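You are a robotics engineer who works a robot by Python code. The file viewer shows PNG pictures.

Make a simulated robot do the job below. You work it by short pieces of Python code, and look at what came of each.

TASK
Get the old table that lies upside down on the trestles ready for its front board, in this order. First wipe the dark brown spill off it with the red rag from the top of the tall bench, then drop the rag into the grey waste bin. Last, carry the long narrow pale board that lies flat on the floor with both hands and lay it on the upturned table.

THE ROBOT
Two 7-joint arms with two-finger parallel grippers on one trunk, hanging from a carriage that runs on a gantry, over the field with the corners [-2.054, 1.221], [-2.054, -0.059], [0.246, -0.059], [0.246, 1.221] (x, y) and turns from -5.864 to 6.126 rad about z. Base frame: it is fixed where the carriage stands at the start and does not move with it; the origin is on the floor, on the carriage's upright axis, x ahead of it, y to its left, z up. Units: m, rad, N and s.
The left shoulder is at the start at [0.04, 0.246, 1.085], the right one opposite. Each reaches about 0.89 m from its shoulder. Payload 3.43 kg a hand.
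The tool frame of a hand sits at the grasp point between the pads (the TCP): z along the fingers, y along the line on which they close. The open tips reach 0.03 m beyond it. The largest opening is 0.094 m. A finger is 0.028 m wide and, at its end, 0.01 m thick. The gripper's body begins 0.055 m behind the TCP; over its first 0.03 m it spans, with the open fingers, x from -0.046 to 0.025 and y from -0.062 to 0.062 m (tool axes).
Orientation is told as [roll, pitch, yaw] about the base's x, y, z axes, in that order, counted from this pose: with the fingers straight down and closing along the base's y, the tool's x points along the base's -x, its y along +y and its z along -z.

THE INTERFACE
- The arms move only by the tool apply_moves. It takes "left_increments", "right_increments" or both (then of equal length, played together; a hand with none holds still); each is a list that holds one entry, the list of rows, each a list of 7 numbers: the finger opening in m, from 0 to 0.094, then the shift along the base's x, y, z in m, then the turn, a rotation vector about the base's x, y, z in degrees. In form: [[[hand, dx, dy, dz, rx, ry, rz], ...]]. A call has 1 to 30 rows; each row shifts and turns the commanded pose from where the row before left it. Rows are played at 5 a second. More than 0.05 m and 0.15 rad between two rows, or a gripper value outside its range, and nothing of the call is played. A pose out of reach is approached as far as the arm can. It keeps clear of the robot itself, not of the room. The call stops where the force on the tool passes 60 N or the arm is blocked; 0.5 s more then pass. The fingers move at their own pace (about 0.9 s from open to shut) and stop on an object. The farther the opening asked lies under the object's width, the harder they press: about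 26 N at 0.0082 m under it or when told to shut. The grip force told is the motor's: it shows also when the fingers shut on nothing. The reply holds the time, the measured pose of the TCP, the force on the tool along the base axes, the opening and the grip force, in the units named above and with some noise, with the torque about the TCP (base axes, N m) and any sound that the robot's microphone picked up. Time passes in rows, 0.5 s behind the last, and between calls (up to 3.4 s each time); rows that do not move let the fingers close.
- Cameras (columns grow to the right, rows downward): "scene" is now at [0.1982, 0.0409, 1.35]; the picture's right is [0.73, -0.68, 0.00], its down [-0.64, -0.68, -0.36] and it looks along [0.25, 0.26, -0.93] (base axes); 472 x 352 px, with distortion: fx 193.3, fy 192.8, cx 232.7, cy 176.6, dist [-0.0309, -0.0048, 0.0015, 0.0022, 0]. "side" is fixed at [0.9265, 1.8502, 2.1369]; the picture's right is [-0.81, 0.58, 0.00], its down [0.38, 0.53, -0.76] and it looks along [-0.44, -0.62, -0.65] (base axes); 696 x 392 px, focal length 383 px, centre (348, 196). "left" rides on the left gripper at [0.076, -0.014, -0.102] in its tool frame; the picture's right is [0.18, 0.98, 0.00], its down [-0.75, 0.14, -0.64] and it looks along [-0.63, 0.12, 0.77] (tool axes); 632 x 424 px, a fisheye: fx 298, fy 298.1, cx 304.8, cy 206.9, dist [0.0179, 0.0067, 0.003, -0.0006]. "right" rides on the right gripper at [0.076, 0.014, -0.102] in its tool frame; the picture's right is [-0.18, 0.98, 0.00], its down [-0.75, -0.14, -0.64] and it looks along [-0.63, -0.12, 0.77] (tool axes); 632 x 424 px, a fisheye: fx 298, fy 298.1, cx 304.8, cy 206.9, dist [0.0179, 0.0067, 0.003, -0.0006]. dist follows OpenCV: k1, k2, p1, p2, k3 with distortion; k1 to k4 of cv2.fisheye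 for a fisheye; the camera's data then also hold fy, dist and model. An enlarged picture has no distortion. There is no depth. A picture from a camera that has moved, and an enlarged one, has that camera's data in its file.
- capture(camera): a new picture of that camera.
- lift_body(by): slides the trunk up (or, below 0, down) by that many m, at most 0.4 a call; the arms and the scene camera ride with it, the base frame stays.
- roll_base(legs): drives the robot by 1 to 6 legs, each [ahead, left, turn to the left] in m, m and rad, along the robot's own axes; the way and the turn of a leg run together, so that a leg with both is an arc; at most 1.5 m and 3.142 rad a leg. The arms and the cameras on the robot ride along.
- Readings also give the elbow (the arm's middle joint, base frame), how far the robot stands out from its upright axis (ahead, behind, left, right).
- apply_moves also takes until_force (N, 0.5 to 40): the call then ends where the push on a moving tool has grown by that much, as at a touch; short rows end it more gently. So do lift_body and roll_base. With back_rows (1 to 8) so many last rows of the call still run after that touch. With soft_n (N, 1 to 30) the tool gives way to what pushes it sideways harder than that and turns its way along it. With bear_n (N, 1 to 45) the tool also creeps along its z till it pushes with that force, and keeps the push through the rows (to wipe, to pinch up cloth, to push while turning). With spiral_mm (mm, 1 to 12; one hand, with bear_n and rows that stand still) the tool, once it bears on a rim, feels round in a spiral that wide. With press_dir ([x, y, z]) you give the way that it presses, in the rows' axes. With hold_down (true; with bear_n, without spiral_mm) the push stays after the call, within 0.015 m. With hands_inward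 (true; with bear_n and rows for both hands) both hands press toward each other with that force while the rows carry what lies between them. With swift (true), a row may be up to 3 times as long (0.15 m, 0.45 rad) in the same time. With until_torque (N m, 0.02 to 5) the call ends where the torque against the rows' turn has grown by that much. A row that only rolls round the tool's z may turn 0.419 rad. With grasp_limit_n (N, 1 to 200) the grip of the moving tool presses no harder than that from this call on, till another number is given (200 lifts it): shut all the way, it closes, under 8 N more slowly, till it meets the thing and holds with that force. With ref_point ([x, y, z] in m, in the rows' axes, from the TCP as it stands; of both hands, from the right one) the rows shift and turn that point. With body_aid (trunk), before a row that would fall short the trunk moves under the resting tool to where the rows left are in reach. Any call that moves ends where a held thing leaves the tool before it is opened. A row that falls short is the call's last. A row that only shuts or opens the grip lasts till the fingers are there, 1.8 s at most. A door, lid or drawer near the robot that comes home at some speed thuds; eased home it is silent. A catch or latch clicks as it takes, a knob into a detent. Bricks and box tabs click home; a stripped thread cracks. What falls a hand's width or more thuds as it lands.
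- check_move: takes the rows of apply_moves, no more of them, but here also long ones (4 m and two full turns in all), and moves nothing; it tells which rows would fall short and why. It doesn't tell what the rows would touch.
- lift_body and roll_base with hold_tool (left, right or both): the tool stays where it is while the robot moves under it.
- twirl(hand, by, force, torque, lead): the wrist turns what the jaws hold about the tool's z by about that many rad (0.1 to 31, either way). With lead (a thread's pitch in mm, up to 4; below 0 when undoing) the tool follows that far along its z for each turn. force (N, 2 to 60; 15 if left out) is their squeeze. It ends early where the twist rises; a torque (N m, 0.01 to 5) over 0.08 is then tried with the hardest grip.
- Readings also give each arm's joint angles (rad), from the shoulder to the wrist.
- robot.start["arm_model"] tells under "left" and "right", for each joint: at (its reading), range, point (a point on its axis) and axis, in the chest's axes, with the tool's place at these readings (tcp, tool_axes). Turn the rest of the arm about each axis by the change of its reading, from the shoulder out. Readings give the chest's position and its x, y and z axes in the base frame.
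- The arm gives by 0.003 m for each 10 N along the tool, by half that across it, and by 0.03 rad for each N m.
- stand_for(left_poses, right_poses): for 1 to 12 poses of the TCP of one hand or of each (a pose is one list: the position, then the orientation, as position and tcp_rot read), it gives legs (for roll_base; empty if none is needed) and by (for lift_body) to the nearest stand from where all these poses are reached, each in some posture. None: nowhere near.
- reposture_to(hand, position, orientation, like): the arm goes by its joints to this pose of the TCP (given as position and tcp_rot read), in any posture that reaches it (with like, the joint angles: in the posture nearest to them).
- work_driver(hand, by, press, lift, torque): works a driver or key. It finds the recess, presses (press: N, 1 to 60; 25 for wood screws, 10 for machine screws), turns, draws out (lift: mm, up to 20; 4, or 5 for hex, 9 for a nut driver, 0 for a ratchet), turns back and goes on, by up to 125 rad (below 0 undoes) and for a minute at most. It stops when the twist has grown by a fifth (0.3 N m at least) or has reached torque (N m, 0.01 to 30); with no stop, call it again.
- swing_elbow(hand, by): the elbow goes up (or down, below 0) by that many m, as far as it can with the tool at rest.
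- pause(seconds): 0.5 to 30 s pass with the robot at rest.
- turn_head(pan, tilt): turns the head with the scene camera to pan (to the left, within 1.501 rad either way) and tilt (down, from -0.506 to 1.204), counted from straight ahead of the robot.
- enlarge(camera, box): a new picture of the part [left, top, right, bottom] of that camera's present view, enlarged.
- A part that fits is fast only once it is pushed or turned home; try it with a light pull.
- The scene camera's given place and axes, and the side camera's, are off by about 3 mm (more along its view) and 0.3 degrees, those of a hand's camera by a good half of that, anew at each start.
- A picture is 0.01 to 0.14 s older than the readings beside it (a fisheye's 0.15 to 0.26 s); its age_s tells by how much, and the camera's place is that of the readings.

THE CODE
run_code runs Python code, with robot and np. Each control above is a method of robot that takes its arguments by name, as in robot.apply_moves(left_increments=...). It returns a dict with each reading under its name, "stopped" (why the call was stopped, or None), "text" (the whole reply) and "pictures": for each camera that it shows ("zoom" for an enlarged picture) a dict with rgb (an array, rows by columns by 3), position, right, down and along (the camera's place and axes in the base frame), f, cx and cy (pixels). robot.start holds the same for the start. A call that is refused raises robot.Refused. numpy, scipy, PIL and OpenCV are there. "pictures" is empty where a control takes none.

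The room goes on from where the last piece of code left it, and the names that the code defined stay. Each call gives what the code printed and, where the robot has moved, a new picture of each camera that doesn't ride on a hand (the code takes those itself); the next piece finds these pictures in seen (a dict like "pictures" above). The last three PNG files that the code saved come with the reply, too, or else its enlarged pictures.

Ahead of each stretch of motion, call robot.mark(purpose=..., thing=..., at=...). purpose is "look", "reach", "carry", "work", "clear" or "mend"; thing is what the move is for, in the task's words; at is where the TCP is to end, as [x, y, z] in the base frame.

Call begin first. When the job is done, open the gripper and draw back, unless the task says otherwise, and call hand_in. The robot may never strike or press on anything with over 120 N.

Request:
begin()

```text
The code runs in /workdir/runs/start0.
clock: 0.0
left_position: [0.2959, 0.45, 1.3716]
left_tcp_rot: [0.0, 0.0, 0.0]
left_ft_force: [-0.9, -0.5, 0.8]
left_ft_torque: [-0.01, -0.02, -0.01]
left_finger_gap: 0.094
left_grip_force: 0.1
left_joint angles: [2.953, -0.234, 2.19, 1.316, -0.735, 2.011, 1.515]
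left_elbow: [0.1192, 0.1903, 1.4113]
right_position: [0.3889, 0.0543, 1.2993]
right_tcp_rot: [0.001, 0.001, -0.001]
right_ft_force: [0.2, -0.8, -0.6]
right_ft_torque: [-0.03, 0.03, 0.01]
right_finger_gap: 0.094
right_grip_force: 0.0
right_joint angles: [2.632, -0.052, -2.182, 1.002, 1.072, 2.011, -1.208]
right_elbow: [0.2195, -0.205, 1.3715]
trunk travel left (down, up): [-0.478, 0.303]
robot x, y, heading: [-0.0021, 0.0022, 0.003]
stands out: [0.467, 0.094, 0.512, 0.313]
chest position: [0.0005, 0.0001, 1.0849]
chest axes: [[1.0, 0.0, 0.0], [0.0, 1.0, 0.0], [0.0, 0.0, 1.0]]
head pan, tilt: [0.82, 1.201]
at 0 s; pictures: scene, side
```

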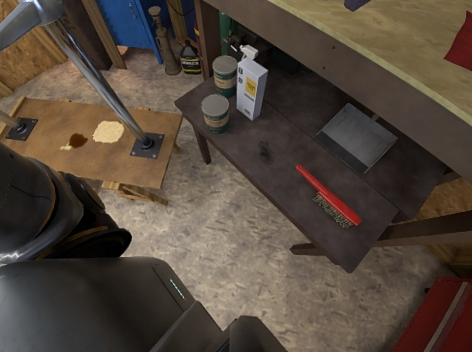

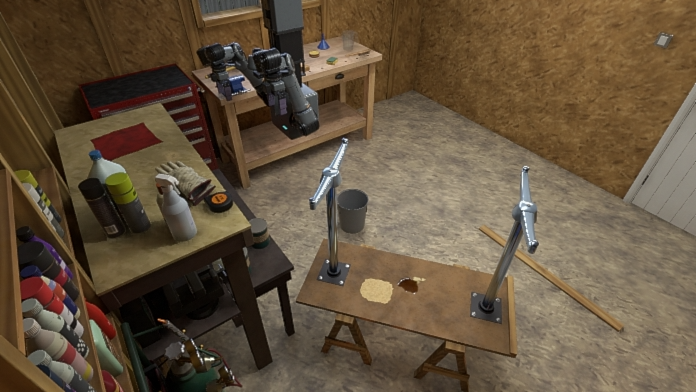

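```python
import json
s=robot.start
print(s.keys())
print(s['text'])
print(json.dumps(s['arm_model'],default=lambda o:np.asarray(o).tolist()))
for k,p in s['pictures'].items():
    print(k,{a:(b if a!='rgb' else b.shape) for a,b in p.items()})
from PIL import Image
Image.fromarray(s['pictures']['side']['rgb']).resize((1392,784),Image.LANCZOS).save('side.png')
```

```text
dict_keys(['stopped', 'text', 'clock', 'left_position', 'left_tcp_rot', 'left_ft_force', 'left_ft_torque', 'left_finger_gap', 'left_grip_force', 'left_joint angles', 'left_elbow', 'right_position', 'right_tcp_rot', 'right_ft_force', 'right_ft_torque', 'right_finger_gap', 'right_grip_force', 'right_joint angles', 'right_elbow', 'trunk travel left (down, up)', 'robot x, y, heading', 'stands out', 'chest position', 'chest axes', 'head pan, tilt', 'pictures', 'arm_model'])
clock: 0.0
left_position: [0.2959, 0.45, 1.3716]
left_tcp_rot: [0.0, 0.0, 0.0]
left_ft_force: [-0.9, -0.5, 0.8]
left_ft_torque: [-0.01, -0.02, -0.01]
left_finger_gap: 0.094
left_grip_force: 0.1
left_joint angles: [2.953, -0.234, 2.19, 1.316, -0.735, 2.011, 1.515]
left_elbow: [0.1192, 0.1903, 1.4113]
right_position: [0.3889, 0.0543, 1.2993]
right_tcp_rot: [0.001, 0.001, -0.001]
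right_ft_force: [0.2, -0.8, -0.6]
right_ft_torque: [-0.03, 0.03, 0.01]
right_finger_gap: 0.094
right_grip_force: 0.0
right_joint angles: [2.632, -0.052, -2.182, 1.002, 1.072, 2.011, -1.208]
right_elbow: [0.2195, -0.205, 1.3715]
trunk travel left (down, up): [-0.478, 0.303]
robot x, y, heading: [-0.0021, 0.0022, 0.003]
stands out: [0.467, 0.094, 0.512, 0.313]
chest position: [0.0005, 0.0001, 1.0849]
chest axes: [[1.0, 0.0, 0.0], [0.0, 1.0, 0.0], [0.0, 0.0, 1.0]]
head pan, tilt: [0.82, 1.201]
{"left": {"at": [2.95292, -0.23457, 2.19021, 1.31598, -0.73496, 2.00992, 1.51495], "range": [[-1.15192, 2.96706], [-0.40143, 2.56563], [-2.56563, 2.56563], [0.03491, 2.51327], [-1.46608, 1.46608], [-2.00713, 2.00713], [-3.00197, 3.00197]], "point": [[0.04, 0.1732, 0.0], [0.04, 0.2462, 0.0], [0.0585, 0.2226, 0.0971], [0.1207, 0.1922, 0.3261], [0.3004, 0.3792, 0.4437], [0.2964, 0.4499, 0.4769], [0.2964, 0.4499, 0.4219]], "axis": [[0.0, -1.0, 0.0], [-0.9823, 0.0, 0.1875], [-0.1824, 0.2324, -0.9554], [-0.7745, 0.5646, 0.2852], [-0.0238, 0.4246, -0.9051], [-0.9984, -0.0558, 0.0001], [0.0001, -0.0001, 1.0]], "slides": [false, false, false, false, false, false, false], "tcp": [0.2964, 0.4499, 0.2869], "tool_axes": [[-1.0, 0.0001, 0.0001], [0.0001, 1.0, 0.0001], [-0.0001, 0.0001, -1.0]]}, "right": {"at": [2.63231, -0.05184, -2.18184, 1.00112, 1.07163, 2.00992, -1.20794], "range": [[-1.15192, 2.96706], [-0.40143, 2.56563], [-2.56563, 2.56563], [0.03491, 2.51327], [-1.46608, 1.46608], [-2.00713, 2.00713], [-3.00197, 3.00197]], "point": [[0.04, -0.1732, 0.0], [0.04, -0.2462, 0.0], [0.0895, -0.2409, 0.0886], [0.22, -0.2031, 0.2855], [0.4135, -0.0126, 0.3714], [0.3884, 0.0535, 0.4047], [0.3884, 0.0535, 0.3497]], "axis": [[0.0, -1.0, 0.0], [0.8731, 0.0, -0.4875], [0.4869, 0.0518, 0.8719], [-0.7296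, 0.573, 0.3734], [0.151, -0.3976, 0.9051], [-0.9349, -0.355, 0.0], [-0.0001, 0.0001, -1.0]], "slides": [false, false, false, false, false, false, false], "tcp": [0.3884, 0.0535, 0.2147], "tool_axes": [[-1.0, 0.0, 0.0001], [0.0, 1.0, 0.0001], [-0.0001, 0.0001, -1.0]]}}
scene {'position': array([0.1982, 0.0409, 1.35  ]), 'right': array([ 0.731 , -0.6824,  0.    ]), 'down': array([-0.636 , -0.6813, -0.3624]), 'along': array([ 0.2473,  0.2649, -0.932 ]), 'f': 193.3, 'cx': 232.7, 'cy': 176.6, 'fy': 192.8, 'dist': array([-0.0309, -0.0048,  0.0015,  0.0022,  0.    ]), 'model': 'radial', 'age_s': 0.029, 'rgb': (352, 472, 3)}
right {'position': array([0.3114, 0.0674, 1.4023]), 'right': array([ 1.837e-01,  9.830e-01, -5.000e-04]), 'down': array([ 0.7542, -0.1406,  0.6413]), 'along': array([ 0.6304, -0.1181, -0.7672]), 'f': 298.0, 'cx': 304.8, 'cy': 206.9, 'fy': 298.1, 'dist': array([ 0.0179,  0.0067,  0.003 , -0.0006]), 'model': 'fisheye', 'age_s': 0.215, 'rgb': (424, 632, 3)}
left {'position': array([0.221 , 0.4376, 1.4737]), 'right': array([-1.839e-01,  9.829e-01, -1.000e-04]), 'down': array([0.7533, 0.141 , 0.6425]), 'along': array([ 0.6315,  0.1181, -0.7663]), 'f': 298.0, 'cx': 304.8, 'cy': 206.9, 'fy': 298.1, 'dist': array([ 0.0179,  0.0067,  0.003 , -0.0006]), 'model': 'fisheye', 'age_s': 0.193, 'rgb': (424, 632, 3)}
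side {'position': array([0.9265, 1.8502, 2.1369]), 'right': array([-0.813 ,  0.5822,  0.    ]), 'down': array([ 0.3791,  0.5294, -0.759 ]), 'along': array([-0.4419, -0.6171, -0.6511]), 'f': 382.7, 'cx': 348.0, 'cy': 196.0, 'age_s': 0.057, 'rgb': (392, 696, 3)}
at 0 s; pictures: side.png
```

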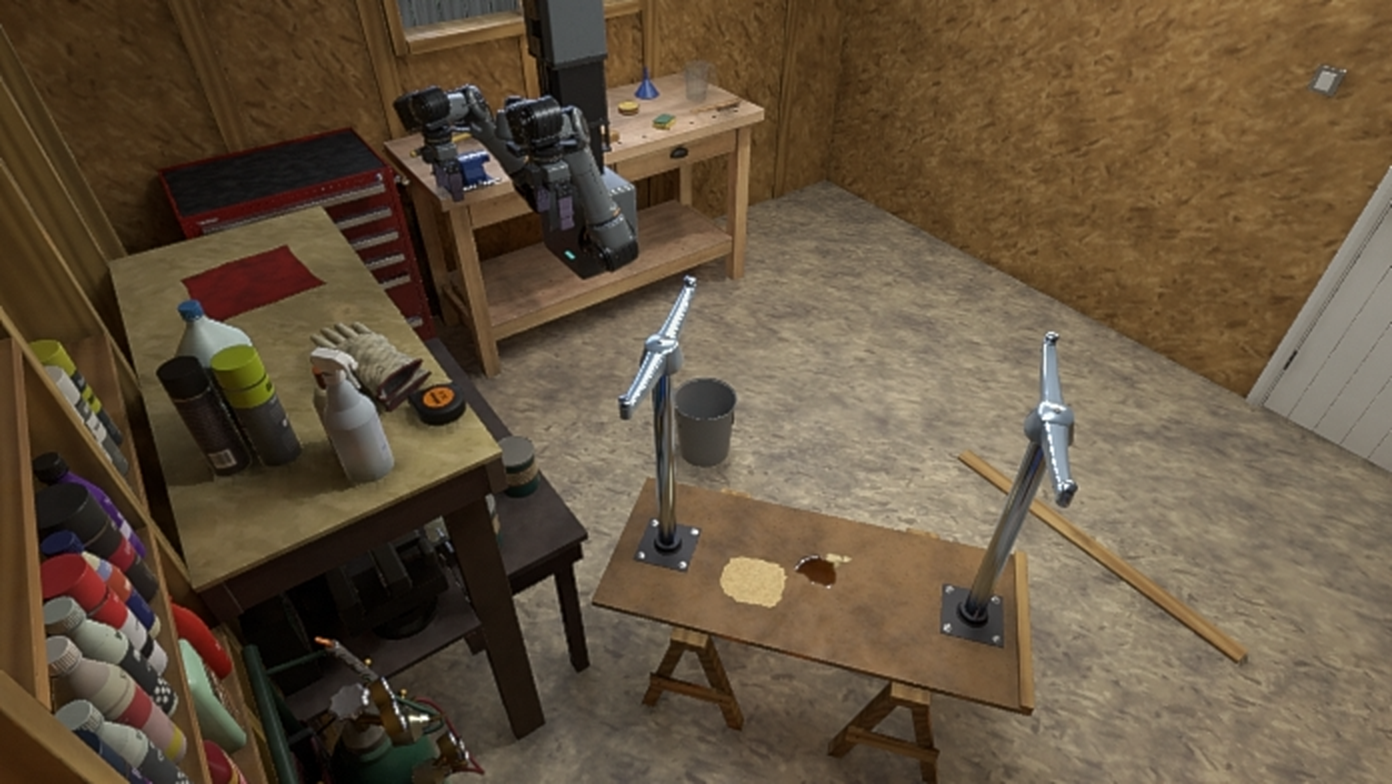

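```python
def save(p,n,sc=1):
    im=Image.fromarray(p['rgb'])
    if sc!=1: im=im.resize((int(im.width*sc),int(im.height*sc)),Image.LANCZOS)
    im.save(n)
def info(p): print({a:(b if a!='rgb' else b.shape) for a,b in p.items()})
Z={}
Z['table']=robot.enlarge(camera='side',box=[280,220,540,392])['pictures']['zoom']
Z['rag']=robot.enlarge(camera='side',box=[50,95,230,215])['pictures']['zoom']
Z['board']=robot.enlarge(camera='side',box=[455,205,645,345])['pictures']['zoom']
for k,p in Z.items(): info(p); save(p,k+'.png')
```

```text
{'position': array([0.9265, 1.8502, 2.1369]), 'right': array([-0.813 ,  0.5822,  0.    ]), 'down': array([ 0.3791,  0.5294, -0.759 ]), 'along': array([-0.4419, -0.6171, -0.6511]), 'f': 872.1, 'cx': 206.7, 'cy': -54.7, 'age_s': 0.057, 'rgb': (392, 696, 3)}
{'position': array([0.9265, 1.8502, 2.1369]), 'right': array([-0.813 ,  0.5822,  0.    ]), 'down': array([ 0.3791,  0.5294, -0.759 ]), 'along': array([-0.4419, -0.6171, -0.6511]), 'f': 1250.0, 'cx': 1027.5, 'cy': 329.9, 'age_s': 0.057, 'rgb': (392, 696, 3)}
{'position': array([0.9265, 1.8502, 2.1369]), 'right': array([-0.813 ,  0.5822,  0.    ]), 'down': array([ 0.3791,  0.5294, -0.759 ]), 'along': array([-0.4419, -0.6171, -0.6511]), 'f': 1071.4, 'cx': -217.6, 'cy': -25.2, 'age_s': 0.057, 'rgb': (392, 696, 3)}
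at 0 s; pictures: table.png, rag.png, board.png
```

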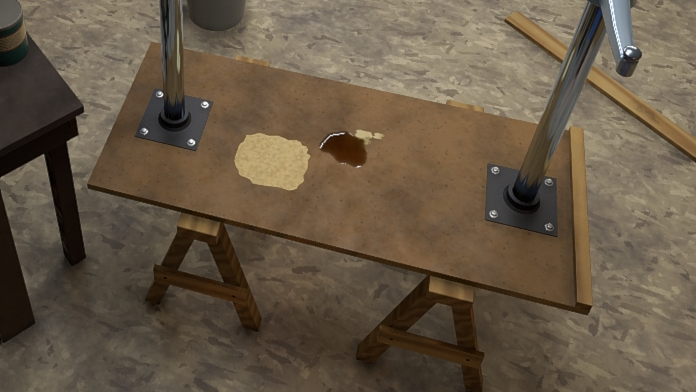

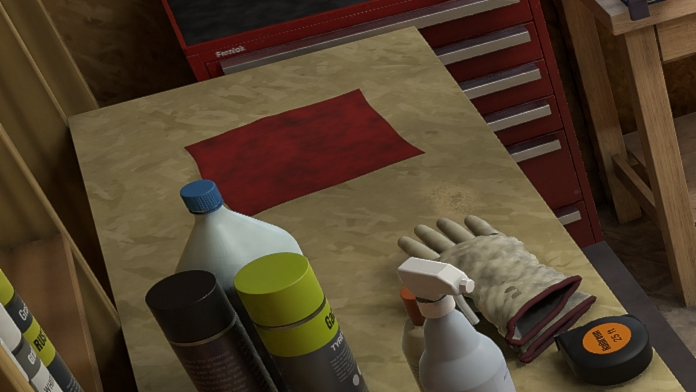

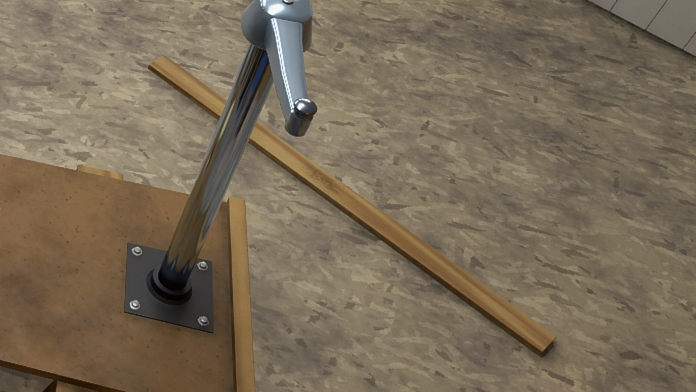

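```python
P0=s['pictures']
save(P0['left'],'l.png',2);save(P0['right'],'r.png',2);save(P0['scene'],'sc.png',3)
```

```text
at 0 s; pictures: l.png, r.png, sc.png
```

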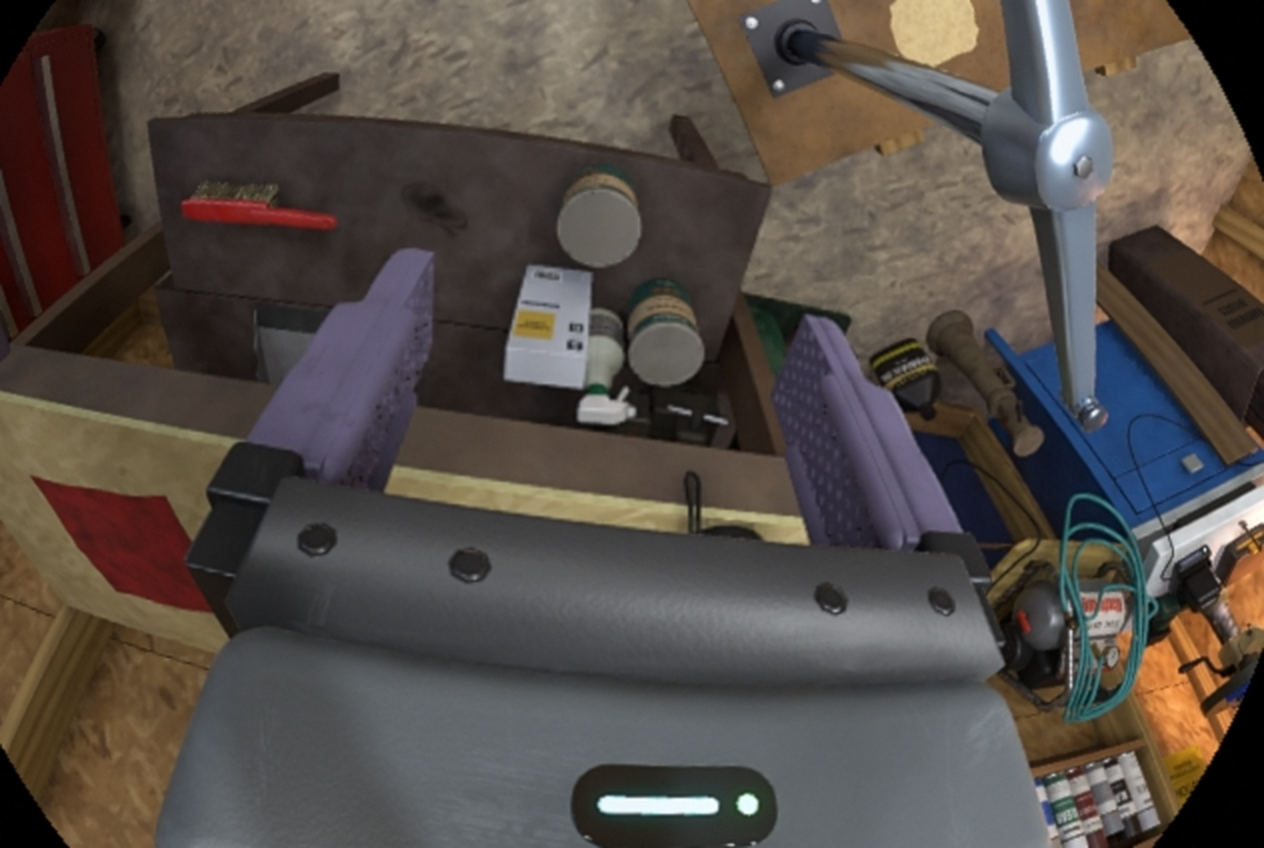

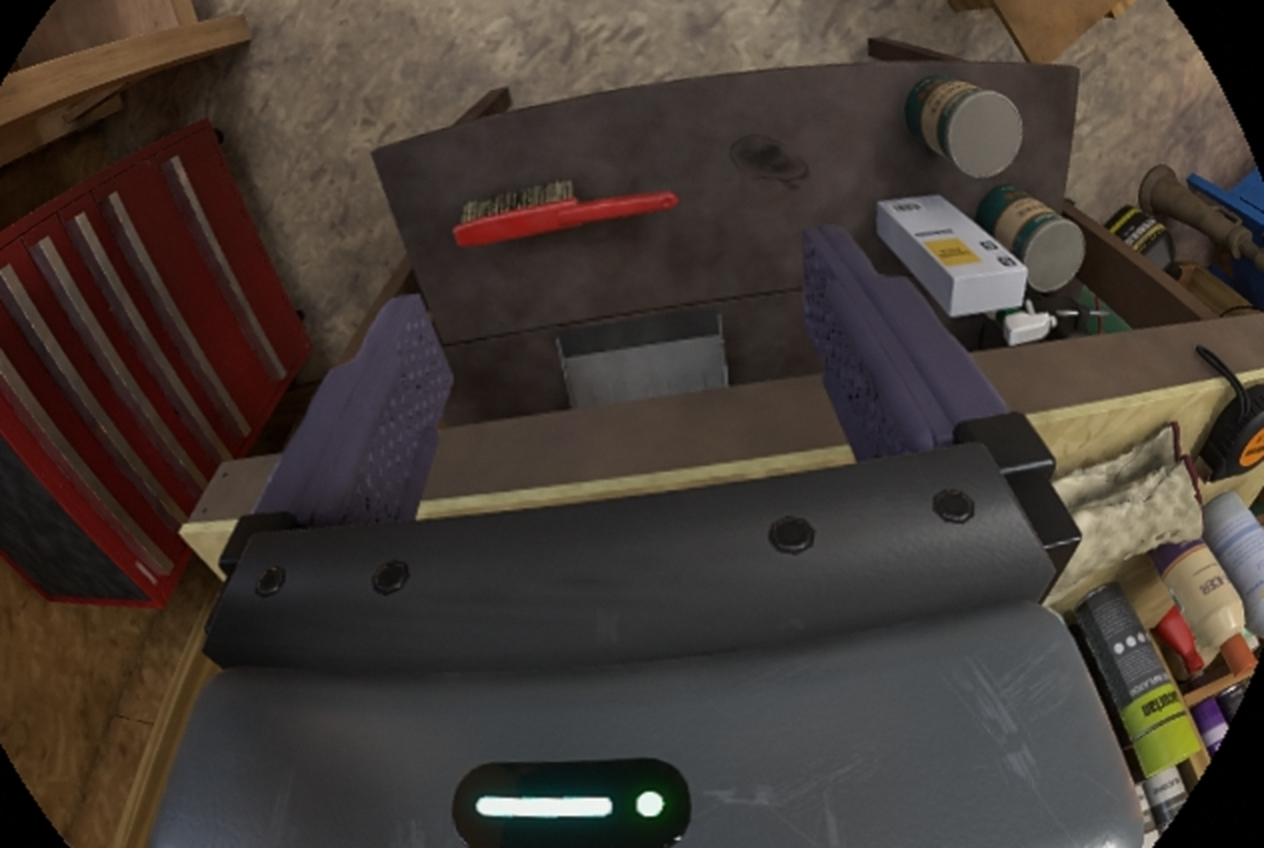

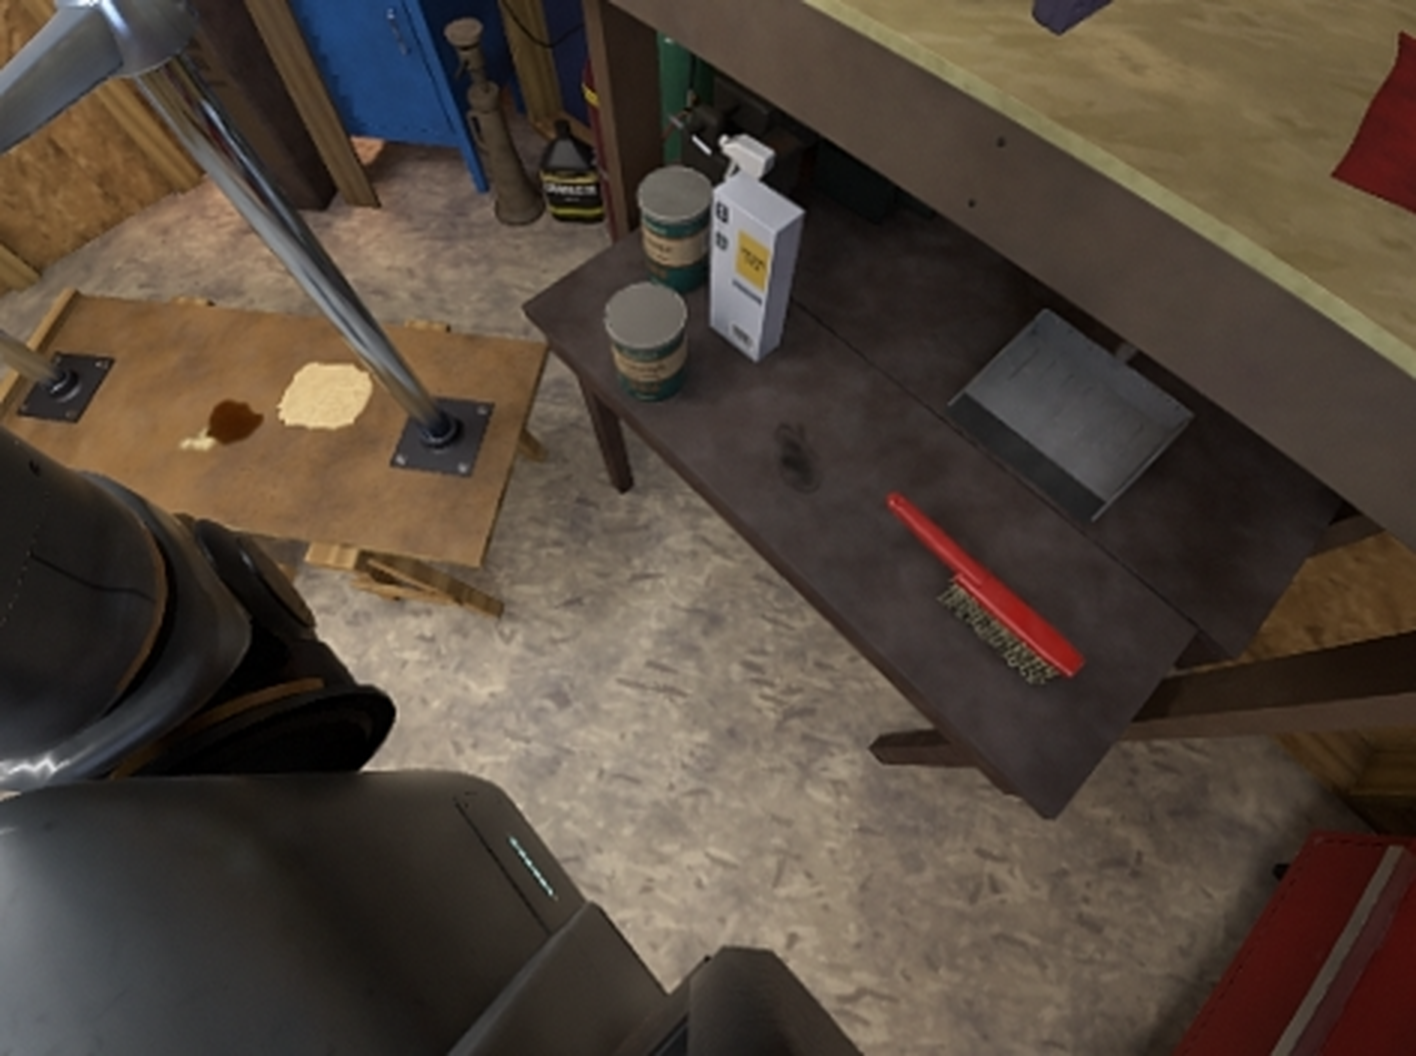

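```python
import cv2
from scipy.spatial.transform import Rotation as Rot
np.set_printoptions(precision=4,suppress=True,linewidth=160)
def Kof(p): return np.array([[p['f'],0,p['cx']],[0,p.get('fy',p['f']),p['cy']],[0,0,1.]])
def Rof(p): return np.array([p['right'],p['down'],p['along']],float)
def ray(p,u,v):
    pt=np.array([[[u,v]]],float)
    m=p.get('model')
    if m=='fisheye': x,y=cv2.fisheye.undistortPoints(pt,Kof(p),np.array(p['dist'],float))[0,0]
    elif m=='radial': x,y=cv2.undistortPointsIter(pt,Kof(p),np.array(p['dist'],float),None,None,(3,100,1e-9))[0,0]
    else: x,y=(u-p['cx'])/p['f'],(v-p['cy'])/p.get('fy',p['f'])
    d=Rof(p).T@np.array([x,y,1.]); return np.array(p['position'],float),d/np.linalg.norm(d)
def proj(p,X):
    X=np.atleast_2d(np.array(X,float)); c=(X-p['position'])@Rof(p).T
    m=p.get('model')
    if m=='fisheye': return cv2.fisheye.projectPoints(c[None],np.zeros(3),np.zeros(3),Kof(p),np.array(p['dist'],float))[0][0]
    if m=='radial': return cv2.projectPoints(c,np.zeros(3),np.zeros(3),Kof(p),np.array(p['dist'],float))[0][:,0]
    return np.c_[c[:,0]/c[:,2]*p['f']+p['cx'],c[:,1]/c[:,2]*p.get('fy',p['f'])+p['cy']]
def onz(p,u,v,z):
    o,d=ray(p,u,v); return o+d*(z-o[2])/d[2]
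def tri(*obs):
    A=np.zeros((3,3));b=np.zeros(3);rs=[]
    for p,u,v in obs:
        o,d=ray(p,u,v);M=np.eye(3)-np.outer(d,d);A+=M;b+=M@o;rs.append((o,M))
    X=np.linalg.solve(A,b); return X,np.array([np.linalg.norm(M@(X-o)) for o,M in rs])
sc,sd,L,Rr=P0['scene'],P0['side'],P0['left'],P0['right']
print('rag corner near +y',tri((sc,1333/3,176/3),(Z['rag'],425,153)))
print('rag corner near -y',tri((L,33/2,477/2),(Z['rag'],360,89)))
print('rag corner far +y', tri((sc,1402/3,34/3),(Z['rag'],245,217)))
print('bench corner -y', tri((Rr,181/2,527/2),(Z['rag'],415,27)))
print('spill',tri((sc,234/3,421/3),(Z['table'],345,149)))
print('patch',tri((sc,325/3,396/3),(Z['table'],272,161)))
print('tbl corner near robot +x',tri((sc,483/3,563/3),(Z['table'],152,43)))
print('tbl corner far +x',tri((sc,547/3,343/3),(Z['table'],88,185),(L,769/2,184/2)))
print('tbl corner far -x',tri((sc,68/3,290/3),(Z['table'],591,305)))
print('leg1',tri((sc,440/3,433/3),(Z['table'],175,120),(L,795/2,44/2)))
print('leg2',tri((sc,63/3,386/3),(Z['table'],522,200)))
print('leg1 hub',tri((L,1083/2,167/2),(sd,660/2,345/2)))
print('leg1 foot far',tri((L,1093/2,415/2),(sd,626/2,402/2)))
for uv in [(148,68),(163,57),(555,342),(543,355)]: print('board',onz(Z['board'],*uv,0.0),onz(Z['board'],*uv,0.02))
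print('bin bottom front',onz(sd,705/2,465/2,0))
```

```text
rag corner near +y (array([0.7302, 0.011 , 1.1083]), array([0.0005, 0.0005]))
rag corner near -y (array([ 0.7632, -0.2283,  1.1151]), array([0.0029, 0.0029]))
rag corner far +y (array([0.9841, 0.038 , 1.1106]), array([0.0006, 0.0006]))
bench corner -y (array([ 0.6267, -0.4273,  1.1019]), array([0.0025, 0.0025]))
spill (array([-0.0461,  1.0378,  0.4588]), array([0.0038, 0.0038]))
patch (array([0.1095, 0.9642, 0.4578]), array([0.0016, 0.0016]))
tbl corner near robot +x (array([0.1357, 0.4932, 0.4567]), array([0.0043, 0.0043]))
tbl corner far +x (array([0.4841, 0.7736, 0.4567]), array([0.0024, 0.0013, 0.0013]))
tbl corner far -x (array([-0.1763,  1.6046,  0.4727]), array([0.0071, 0.0071]))
leg1 (array([0.2271, 0.7425, 0.4643]), array([0.003 , 0.0012, 0.0038]))
leg2 (array([-0.27  ,  1.3667,  0.4617]), array([0.0027, 0.0027]))
leg1 hub (array([0.2278, 0.7476, 1.1524]), array([0.003, 0.003]))
leg1 foot far (array([0.3967, 0.8822, 1.1722]), array([0.0007, 0.0007]))
board [-1.1187  0.7406  0.    ] [-1.0995  0.751   0.02  ]
board [-1.1872  0.7366  0.    ] [-1.1674  0.747   0.02  ]
board [-1.1799  1.8131  0.    ] [-1.1602  1.8134  0.02  ]
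board [-1.127   1.8132  0.    ] [-1.1078  1.8136  0.02  ]
bin bottom front [-0.3001  0.1969  0.    ]
at 0 s; pictures: none, as the robot has not moved
```

```python
def zoom(cam,box,n=None):
    p=robot.enlarge(camera=cam,box=[int(x) for x in box])['pictures']['zoom']
    if n: Z[n]=p; save(p,n+'.png',2)
    return p
zoom('side',[352,262,440,312],'spill0');zoom('side',[305,182,400,238],'bin');zoom('side',[170,10,370,145],'robot')
```

```text
at 0 s; pictures: spill0.png, bin.png, robot.png
```

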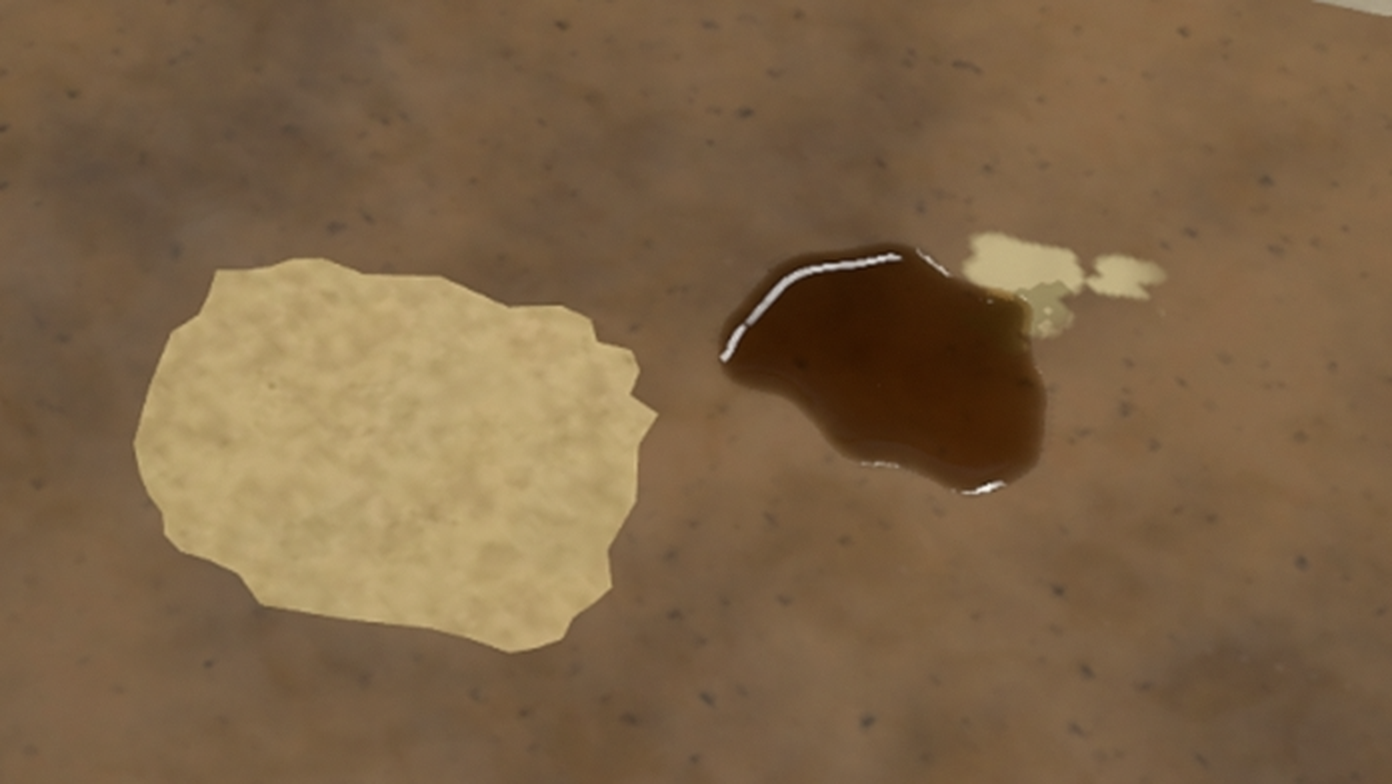

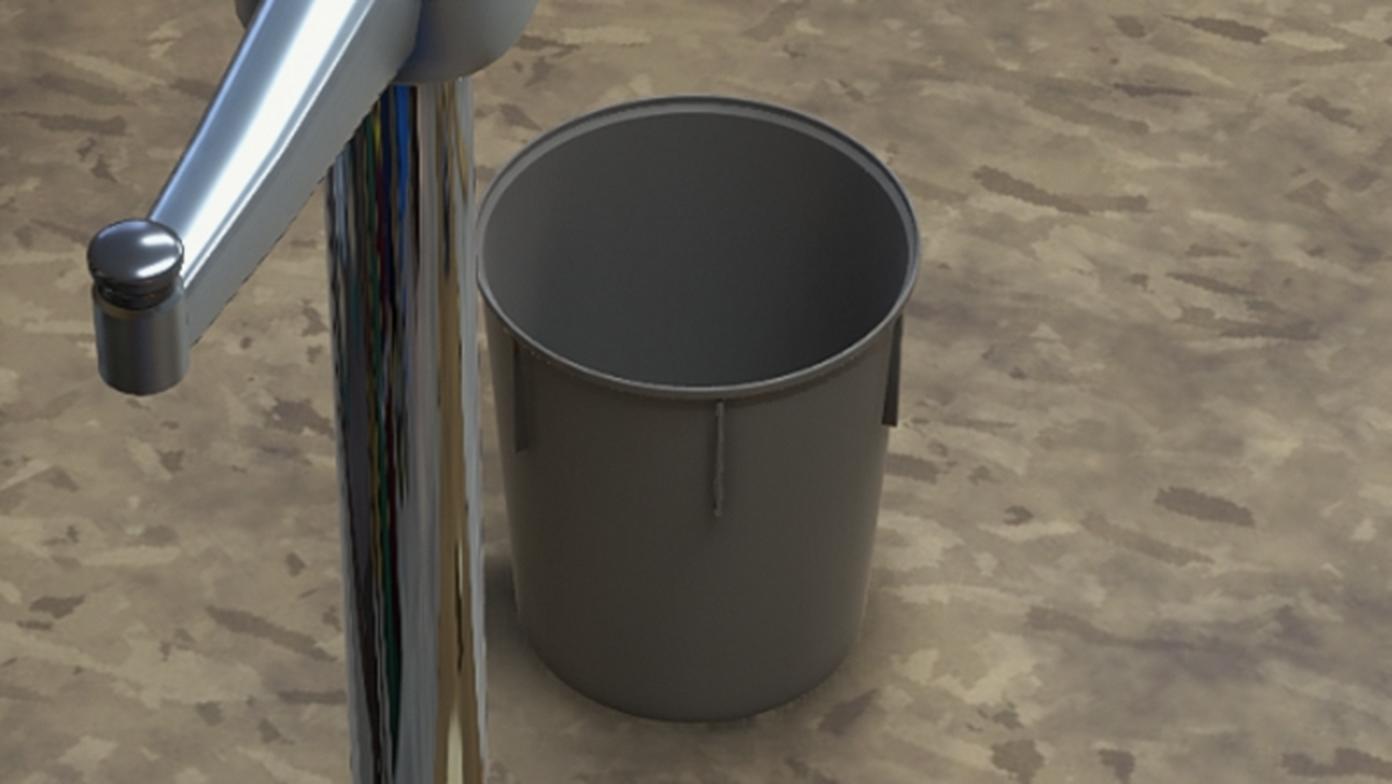

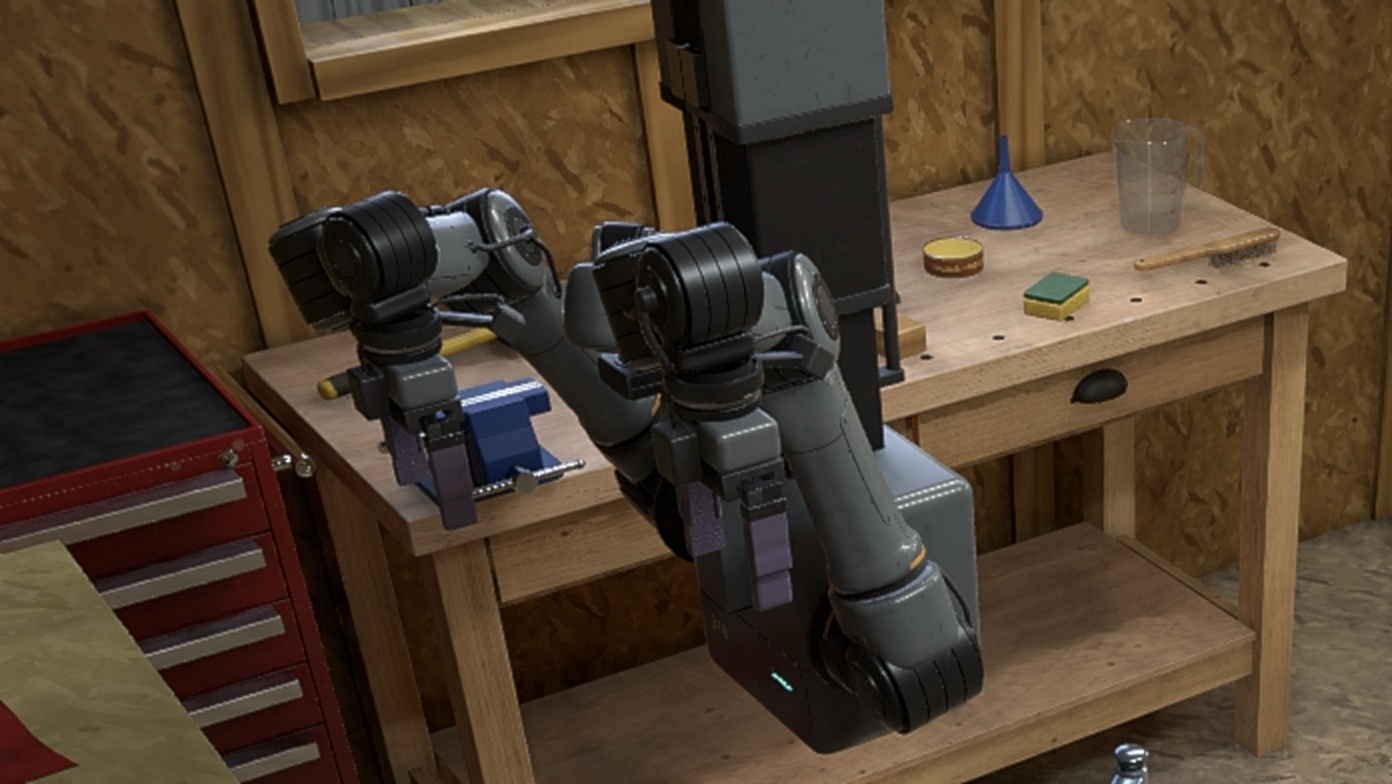

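```python
from scipy.optimize import least_squares
ZT=0.458
T0=np.array([-0.0215,1.055]); HD=np.arctan2(0.623,0.782)
V=np.array([np.cos(HD),np.sin(HD)]);U=np.array([-V[1],V[0]])
def tvu(X): X=np.atleast_2d(X)[:,:2]-T0; return np.c_[X@V,X@U]
def fvu(v,u,z=None):
    p=T0+v*V+u*U
    return p if z is None else np.r_[p,z]
out=[(720,362),(730,315),(790,265),(890,243),(950,275),(1020,300),(1045,400),(1035,465),(975,492),(880,467),(835,445),(790,398)]
SP=np.array([onz(Z['spill0'],u/2,v/2,ZT) for u,v in out]);print(HD);print(tvu(SP))
out=[(135,440),(217,270),(440,275),(590,318),(657,414),(610,585),(515,652),(260,603)]
print(tvu(np.array([onz(Z['spill0'],u/2,v/2,ZT) for u,v in out])))
print('table',tvu(np.array([onz(Z['table'],u,v,ZT) for u,v in [(152,43),(88,185),(577,304),(572,133)]])))
# bin
def circ(P):
    r=least_squares(lambda c:np.hypot(P[:,0]-c[0],P[:,1]-c[1])-c[2],[P[:,0].mean(),P[:,1].mean(),.1]);return r.x,np.abs(r.fun).max()
bot=[(520,622),(560,675),(620,708),(690,720),(760,710),(820,680),(858,635)]
rim=[(477,250),(520,160),(600,110),(690,95),(790,112),(875,165),(920,245),(880,335),(790,383),(700,396),(600,382),(515,335)]
print(circ(np.array([onz(Z['bin'],u/2,v/2,0) for u,v in bot])))
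for h in (.24,.26,.28,.3):print(h,circ(np.array([onz(Z['bin'],u/2,v/2,h) for u,v in rim])))
print('rag',[onz(Z['rag'],u,v,1.11) for u,v in [(425,153),(360,89),(184,147),(245,217)]])
print('bench',[onz(sd,u/2,v/2,1.105) for u,v in [(321,207),(109,263),(194,587),(501,452)]])
print('glove',[onz(Z['rag'],u,v,1.12) for u,v in [(400,240),(470,218)]], 'bottle', onz(Z['rag'],200,190,1.36))
AM=s['arm_model']
def fk(h,q):
    m=AM[h];R=np.eye(3);t=np.zeros(3);pts=[]
    for i in range(7):
        p=np.array(m['point'][i]);a=np.array(m['axis'][i]);a=a/np.linalg.norm(a)
        pts.append(R@p+t)
        Ri=Rot.from_rotvec(a*(q[i]-m['at'][i])).as_matrix()
        t=R@(p-Ri@p)+t;R=R@Ri
    return R@np.array(m['tcp'])+t,R@np.array(m['tool_axes']).T,np.array(pts)
for h in ('left','right'):
    p,R,pts=fk(h,np.zeros(7));print(h,p,R,pts,sep='\n')
print(robot.stand_for(right_poses=[[0.87,-0.095,1.135,0,0,0],[0.87,-0.095,1.42,0,0,0]])['text'])
```

```text
0.672710329581881
[[-0.0198 -0.0527]
 [-0.0399 -0.0529]
 [-0.0662 -0.0368]
 [-0.0848 -0.0052]
 [-0.077   0.0167]
 [-0.0731  0.0412]
 [-0.0344  0.0551]
 [-0.0075  0.0555]
 [ 0.0086  0.0379]
 [ 0.0074  0.006 ]
 [ 0.0028 -0.0098]
 [-0.0118 -0.0275]]
[[ 0.0647 -0.2351]
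 [-0.0104 -0.2254]
 [-0.0292 -0.1514]
 [-0.0256 -0.0985]
 [ 0.0068 -0.0693]
 [ 0.0771 -0.0716]
 [ 0.1104 -0.0963]
 [ 0.115  -0.18  ]]
table [[-0.2292 -0.5337]
 [ 0.2199 -0.5338]
 [ 0.2113  0.5093]
 [-0.2261  0.5134]]
(array([-0.3508,  0.1232,  0.0988]), np.float64(0.0007334506988189715))
0.24 (array([-0.3664,  0.1035,  0.1211]), np.float64(0.0035972361254617558))
0.26 (array([-0.3528,  0.1219,  0.1198]), np.float64(0.003559308600224534))
0.28 (array([-0.3392,  0.1403,  0.1185]), np.float64(0.003521381076013727))
0.3 (array([-0.3255,  0.1587,  0.1172]), np.float64(0.0034834535510696873))
rag [array([0.7307, 0.0131, 1.11  ]), array([ 0.7621, -0.245 ,  1.11  ]), array([ 1.0239, -0.2176,  1.11  ]), array([0.9843, 0.0356, 1.11  ])]
bench [array([ 0.6282, -0.4232,  1.105 ]), array([ 1.1587, -0.4236,  1.105 ]), array([1.1561, 0.7943, 1.105 ]), array([0.6287, 0.7989, 1.105 ])]
glove [array([0.8224, 0.2351, 1.12  ]), array([0.729 , 0.2387, 1.12  ])] bottle [1.0004 0.3932 1.36  ]
left
[ 0.04    0.2463 -0.8901]
[[-1.      0.0002 -0.    ]
 [ 0.0002  1.     -0.    ]
 [ 0.     -0.     -1.    ]]
[[ 0.04    0.1732  0.    ]
 [ 0.04    0.2462  0.    ]
 [ 0.04    0.2462 -0.1016]
 [ 0.0713  0.2463 -0.3388]
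 [ 0.04    0.2463 -0.6218]
 [ 0.04    0.2463 -0.7001]
 [ 0.04    0.2463 -0.7551]]
right
[ 0.0399 -0.2462 -0.89  ]
[[-1.      0.     -0.    ]
 [ 0.      1.     -0.0001]
 [ 0.     -0.0001 -1.    ]]
[[ 0.04   -0.1732  0.    ]
 [ 0.04   -0.2462  0.    ]
 [ 0.04   -0.2462 -0.1016]
 [ 0.0712 -0.2461 -0.3388]
 [ 0.04   -0.2462 -0.6219]
 [ 0.0399 -0.2462 -0.7   ]
 [ 0.0399 -0.2462 -0.755 ]]
legs: [[0.2465, 0.075, 0.0], [0.0, 0.0, 0.262]]
by: 0.3
at 0 s; pictures: scene, side
```

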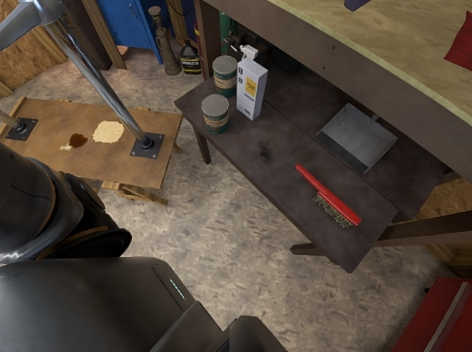

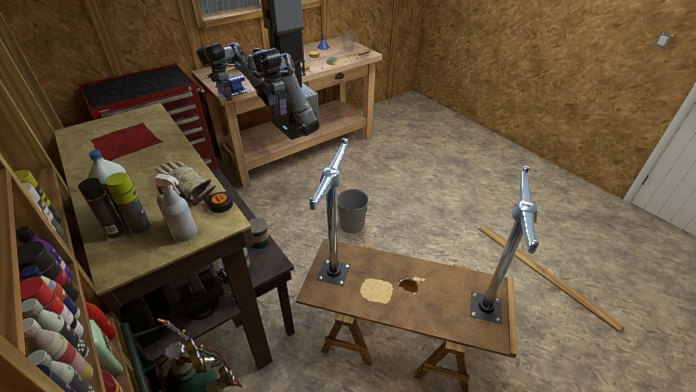

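```python
R0=np.diag([-1.,1,-1])
def Rz(a): return Rot.from_rotvec([0,0,a]).as_matrix()
def ik(h,p,R,q0,w=1e-3):
    rg=np.array(AM[h]['range']);q0=np.clip(q0,rg[:,0]+1e-3,rg[:,1]-1e-3)
    def f(q):
        a,B,_=fk(h,q);return np.r_[a-p,0.3*Rot.from_matrix(B@R.T).as_rotvec(),w*(q-q0),w*0.7*(q-rg.mean(1))/(rg[:,1]-rg[:,0])*2]
    r=least_squares(f,q0,bounds=(rg[:,0],rg[:,1]));return r.x,np.linalg.norm(r.fun[:6])
q=np.array(s['right_joint angles'])
def test(h,q,pts,R=R0):
    p0=fk(h,q)[0]
    for p in pts:
        p=np.array(p,float)
        for t in np.linspace(0,1,6)[1:]: q,e=ik(h,p0+(p-p0)*t,R,q)
        p0=p;print(p,q.round(2),round(e,4),'elbow',fk(h,q)[2][3].round(2))
    return q
ch=1.365
q=test('right',q,[[0.875-0.23,-0.103,1.14-ch],[0.62,-0.11,1.35-ch],[0.42,-0.17,1.45-ch],[0.45,-0.2,-0.2],[0.45,-0.2,-0.55],[0.38,-0.26,-0.6]])
ql=test('left',np.array(s['left_joint angles']),[[0.42,0.3,0],[0.42,0.3,-0.3],[0.38,0.28,-0.6]])
```

```text
[ 0.645 -0.103 -0.225] [ 1.5  -0.07 -2.57  0.03  1.47  2.01 -1.58] 0.0689 elbow [ 0.37 -0.21 -0.05]
[ 0.62  -0.11  -0.015] [ 1.97  0.01 -2.57  0.44  1.47  2.01 -1.44] 0.0317 elbow [ 0.36 -0.23  0.11]
[ 0.42  -0.17   0.085] [ 2.64  0.32 -2.57  1.38  1.47  2.01 -1.2 ] 0.0655 elbow [ 0.22 -0.34  0.27]
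[ 0.45 -0.2  -0.2 ] [ 1.76  0.21 -2.57  0.67  1.47  2.01 -1.52] 0.193 elbow [ 0.37 -0.3   0.04]
[ 0.45 -0.2  -0.55] [ 1.01  0.1  -2.57  0.03  1.47  2.01 -1.79] 0.2141 elbow [ 0.31 -0.26 -0.2 ]
[ 0.38 -0.26 -0.6 ] [ 0.88  0.27 -2.57  0.03  1.47  1.84 -2.04] 0.2416 elbow [ 0.28 -0.32 -0.23]
[0.42 0.3  0.  ] [ 2.48 -0.34  2.57  1.35 -1.47  2.01  1.22] 0.1216 elbow [0.26 0.15 0.24]
[ 0.42  0.3  -0.3 ] [ 1.26 -0.05  2.57  0.03 -1.47  2.01  1.72] 0.2076 elbow [ 0.35  0.25 -0.13]
[ 0.38  0.28 -0.6 ] [ 0.9  -0.15  2.57  0.03 -1.47  1.95  1.87] 0.2465 elbow [ 0.29  0.21 -0.23]
at 0 s; pictures: none, as the robot has not moved
```

```python
rng=np.random.default_rng(0)
def sols(h,p,R,n=25):
    rg=np.array(AM[h]['range']);o=[]
    for i in range(n):
        q,e=ik(h,np.array(p,float),R,rng.uniform(rg[:,0],rg[:,1]))
        o.append((round(e,3),q))
    o.sort(key=lambda a:(a[0],a[1][2]));return o
for p in ([0.645,-0.103,-0.225],[0.45,-0.2,-0.2],[0.45,-0.2,-0.55]):
    print(p)
    for e,q in sols('right',p,R0)[:12:2]: print('  ',e,q.round(2),fk('right',q)[2][3].round(2))
print(fk('right',s['right_joint angles']))
```

```text
[0.645, -0.103, -0.225]
   0.0 [ 1.95 -0.03 -2.46  0.95 -0.99  0.81  2.63] [ 0.36 -0.22  0.1 ]
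   0.0 [ 1.75 -0.02 -1.99  0.64 -1.47  0.44  2.21] [ 0.38 -0.21  0.05]
   0.003 [ 1.77 -0.4   2.13  0.58  1.47  0.5  -1.72] [ 0.36 -0.14  0.05]
   0.011 [ 1.51 -0.11 -0.09  0.03 -1.47 -1.49  1.58] [ 0.38 -0.21  0.01]
   0.011 [ 1.51 -0.11 -0.09  0.03 -1.47 -1.49  1.58] [ 0.38 -0.21  0.01]
   0.016 [ 0.93 -0.19 -0.14  1.08  0.   -2.01  0.23] [ 0.32 -0.18 -0.17]
[0.45, -0.2, -0.2]
   0.0 [ 2.18  0.63 -2.16  2.   -1.19  0.36  2.86] [ 0.29 -0.43  0.15]
   0.0 [ 1.92  0.72 -1.81  1.96 -1.47  0.24  2.79] [ 0.3  -0.45  0.09]
   0.0 [ 1.92  0.72 -1.81  1.96 -1.47  0.24  2.79] [ 0.3  -0.45  0.09]
   0.0 [-0.86  2.57  0.84  2.01 -1.06  0.4   2.89] [ 0.28 -0.41  0.18]
   0.0 [-0.86  2.57  0.84  2.01 -1.06  0.4   2.89] [ 0.28 -0.41  0.18]
   0.0 [-0.87  2.56  0.86  2.01 -1.07  0.4   2.89] [ 0.28 -0.41  0.17]
[0.45, -0.2, -0.55]
   0.0 [ 1.37  0.45 -2.25  1.47 -0.8  -0.11  2.6 ] [ 0.35 -0.37 -0.08]
   0.0 [ 1.13  0.56 -1.82  1.42 -1.03 -0.3   2.39] [ 0.31 -0.4  -0.14]
   0.0 [ 0.82  0.57 -1.3   1.36 -1.24 -0.56  2.18] [ 0.27 -0.4  -0.2 ]
   0.0 [ 0.1  -0.01 -0.24  1.49  0.67 -1.59 -0.43] [ 0.1  -0.23 -0.33]
   0.0 [ 0.06 -0.01 -0.12  1.53  0.02 -1.59  0.1 ] [ 0.09 -0.24 -0.34]
   0.0 [ 0.06 -0.01 -0.06  1.53 -0.26 -1.59  0.31] [ 0.09 -0.24 -0.34]
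(array([0.3884, 0.0533, 0.2143]), array([[-1.    , -0.0007, -0.0004],
       [-0.0007,  1.    , -0.0017],
       [ 0.0004, -0.0017, -1.    ]]), array([[ 0.04  , -0.1732,  0.    ],
       [ 0.04  , -0.2462,  0.    ],
       [ 0.0895, -0.2409,  0.0886],
       [ 0.2201, -0.203 ,  0.2854],
       [ 0.4136, -0.0124,  0.371 ],
       [ 0.3885,  0.0537,  0.4043],
       [ 0.3885,  0.0536,  0.3493]]))
at 0 s; pictures: none, as the robot has not moved
```

```python
def axes(h,q):
    m=AM[h];R=np.eye(3);o=[]
    for i in range(7):
        a=np.array(m['axis'][i]);a/=np.linalg.norm(a);o.append(R@a)
        R=R@Rot.from_rotvec(a*(q[i]-m['at'][i])).as_matrix()
    return np.array(o)
for h in ('left','right'):print(axes(h,np.zeros(7)).round(2))
r=robot.check_move(right_increments=[[[0.094,0.23,-0.16,-0.23,0,0,0],[0.094,0.025,0,-0.21,0,0,0]]]);print(r['text'])
r=robot.check_move(right_increments=[[[0.094,0.06,-0.1,-0.3,0,0,0],[0.094,0.0,0,-0.45,0,0,0]]]);print(r['text'])
print(r.keys())
```

```text
[[ 0. -1.  0.]
 [ 1.  0.  0.]
 [-0. -0.  1.]
 [-0. -1. -0.]
 [ 1. -0. -0.]
 [-0. -1.  0.]
 [ 0.  0.  1.]]
[[ 0. -1.  0.]
 [-1.  0. -0.]
 [-0. -0. -1.]
 [ 0. -1.  0.]
 [-1.  0.  0.]
 [ 0. -1.  0.]
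 [-0. -0. -1.]]
right hand would fall short: row 1, 2 (row 1: joint 3, 5 at its end (1 is at the shoulder); short by 0.224 m and 0.0 rad; another posture of the arm reaches the last pose; with body_aid the robot looks for a place from which the rows are in reach)
right hand would fall short: row 1, 2 (row 1: joint 3, 5 at its end (1 is at the shoulder); short by 0.251 m and 0.0 rad; another posture of the arm reaches the last pose; with body_aid the robot looks for a place from which the rows are in reach)
dict_keys(['stopped', 'text', 'right hand would fall short', 'pictures'])
at 0 s; pictures: scene, side
```

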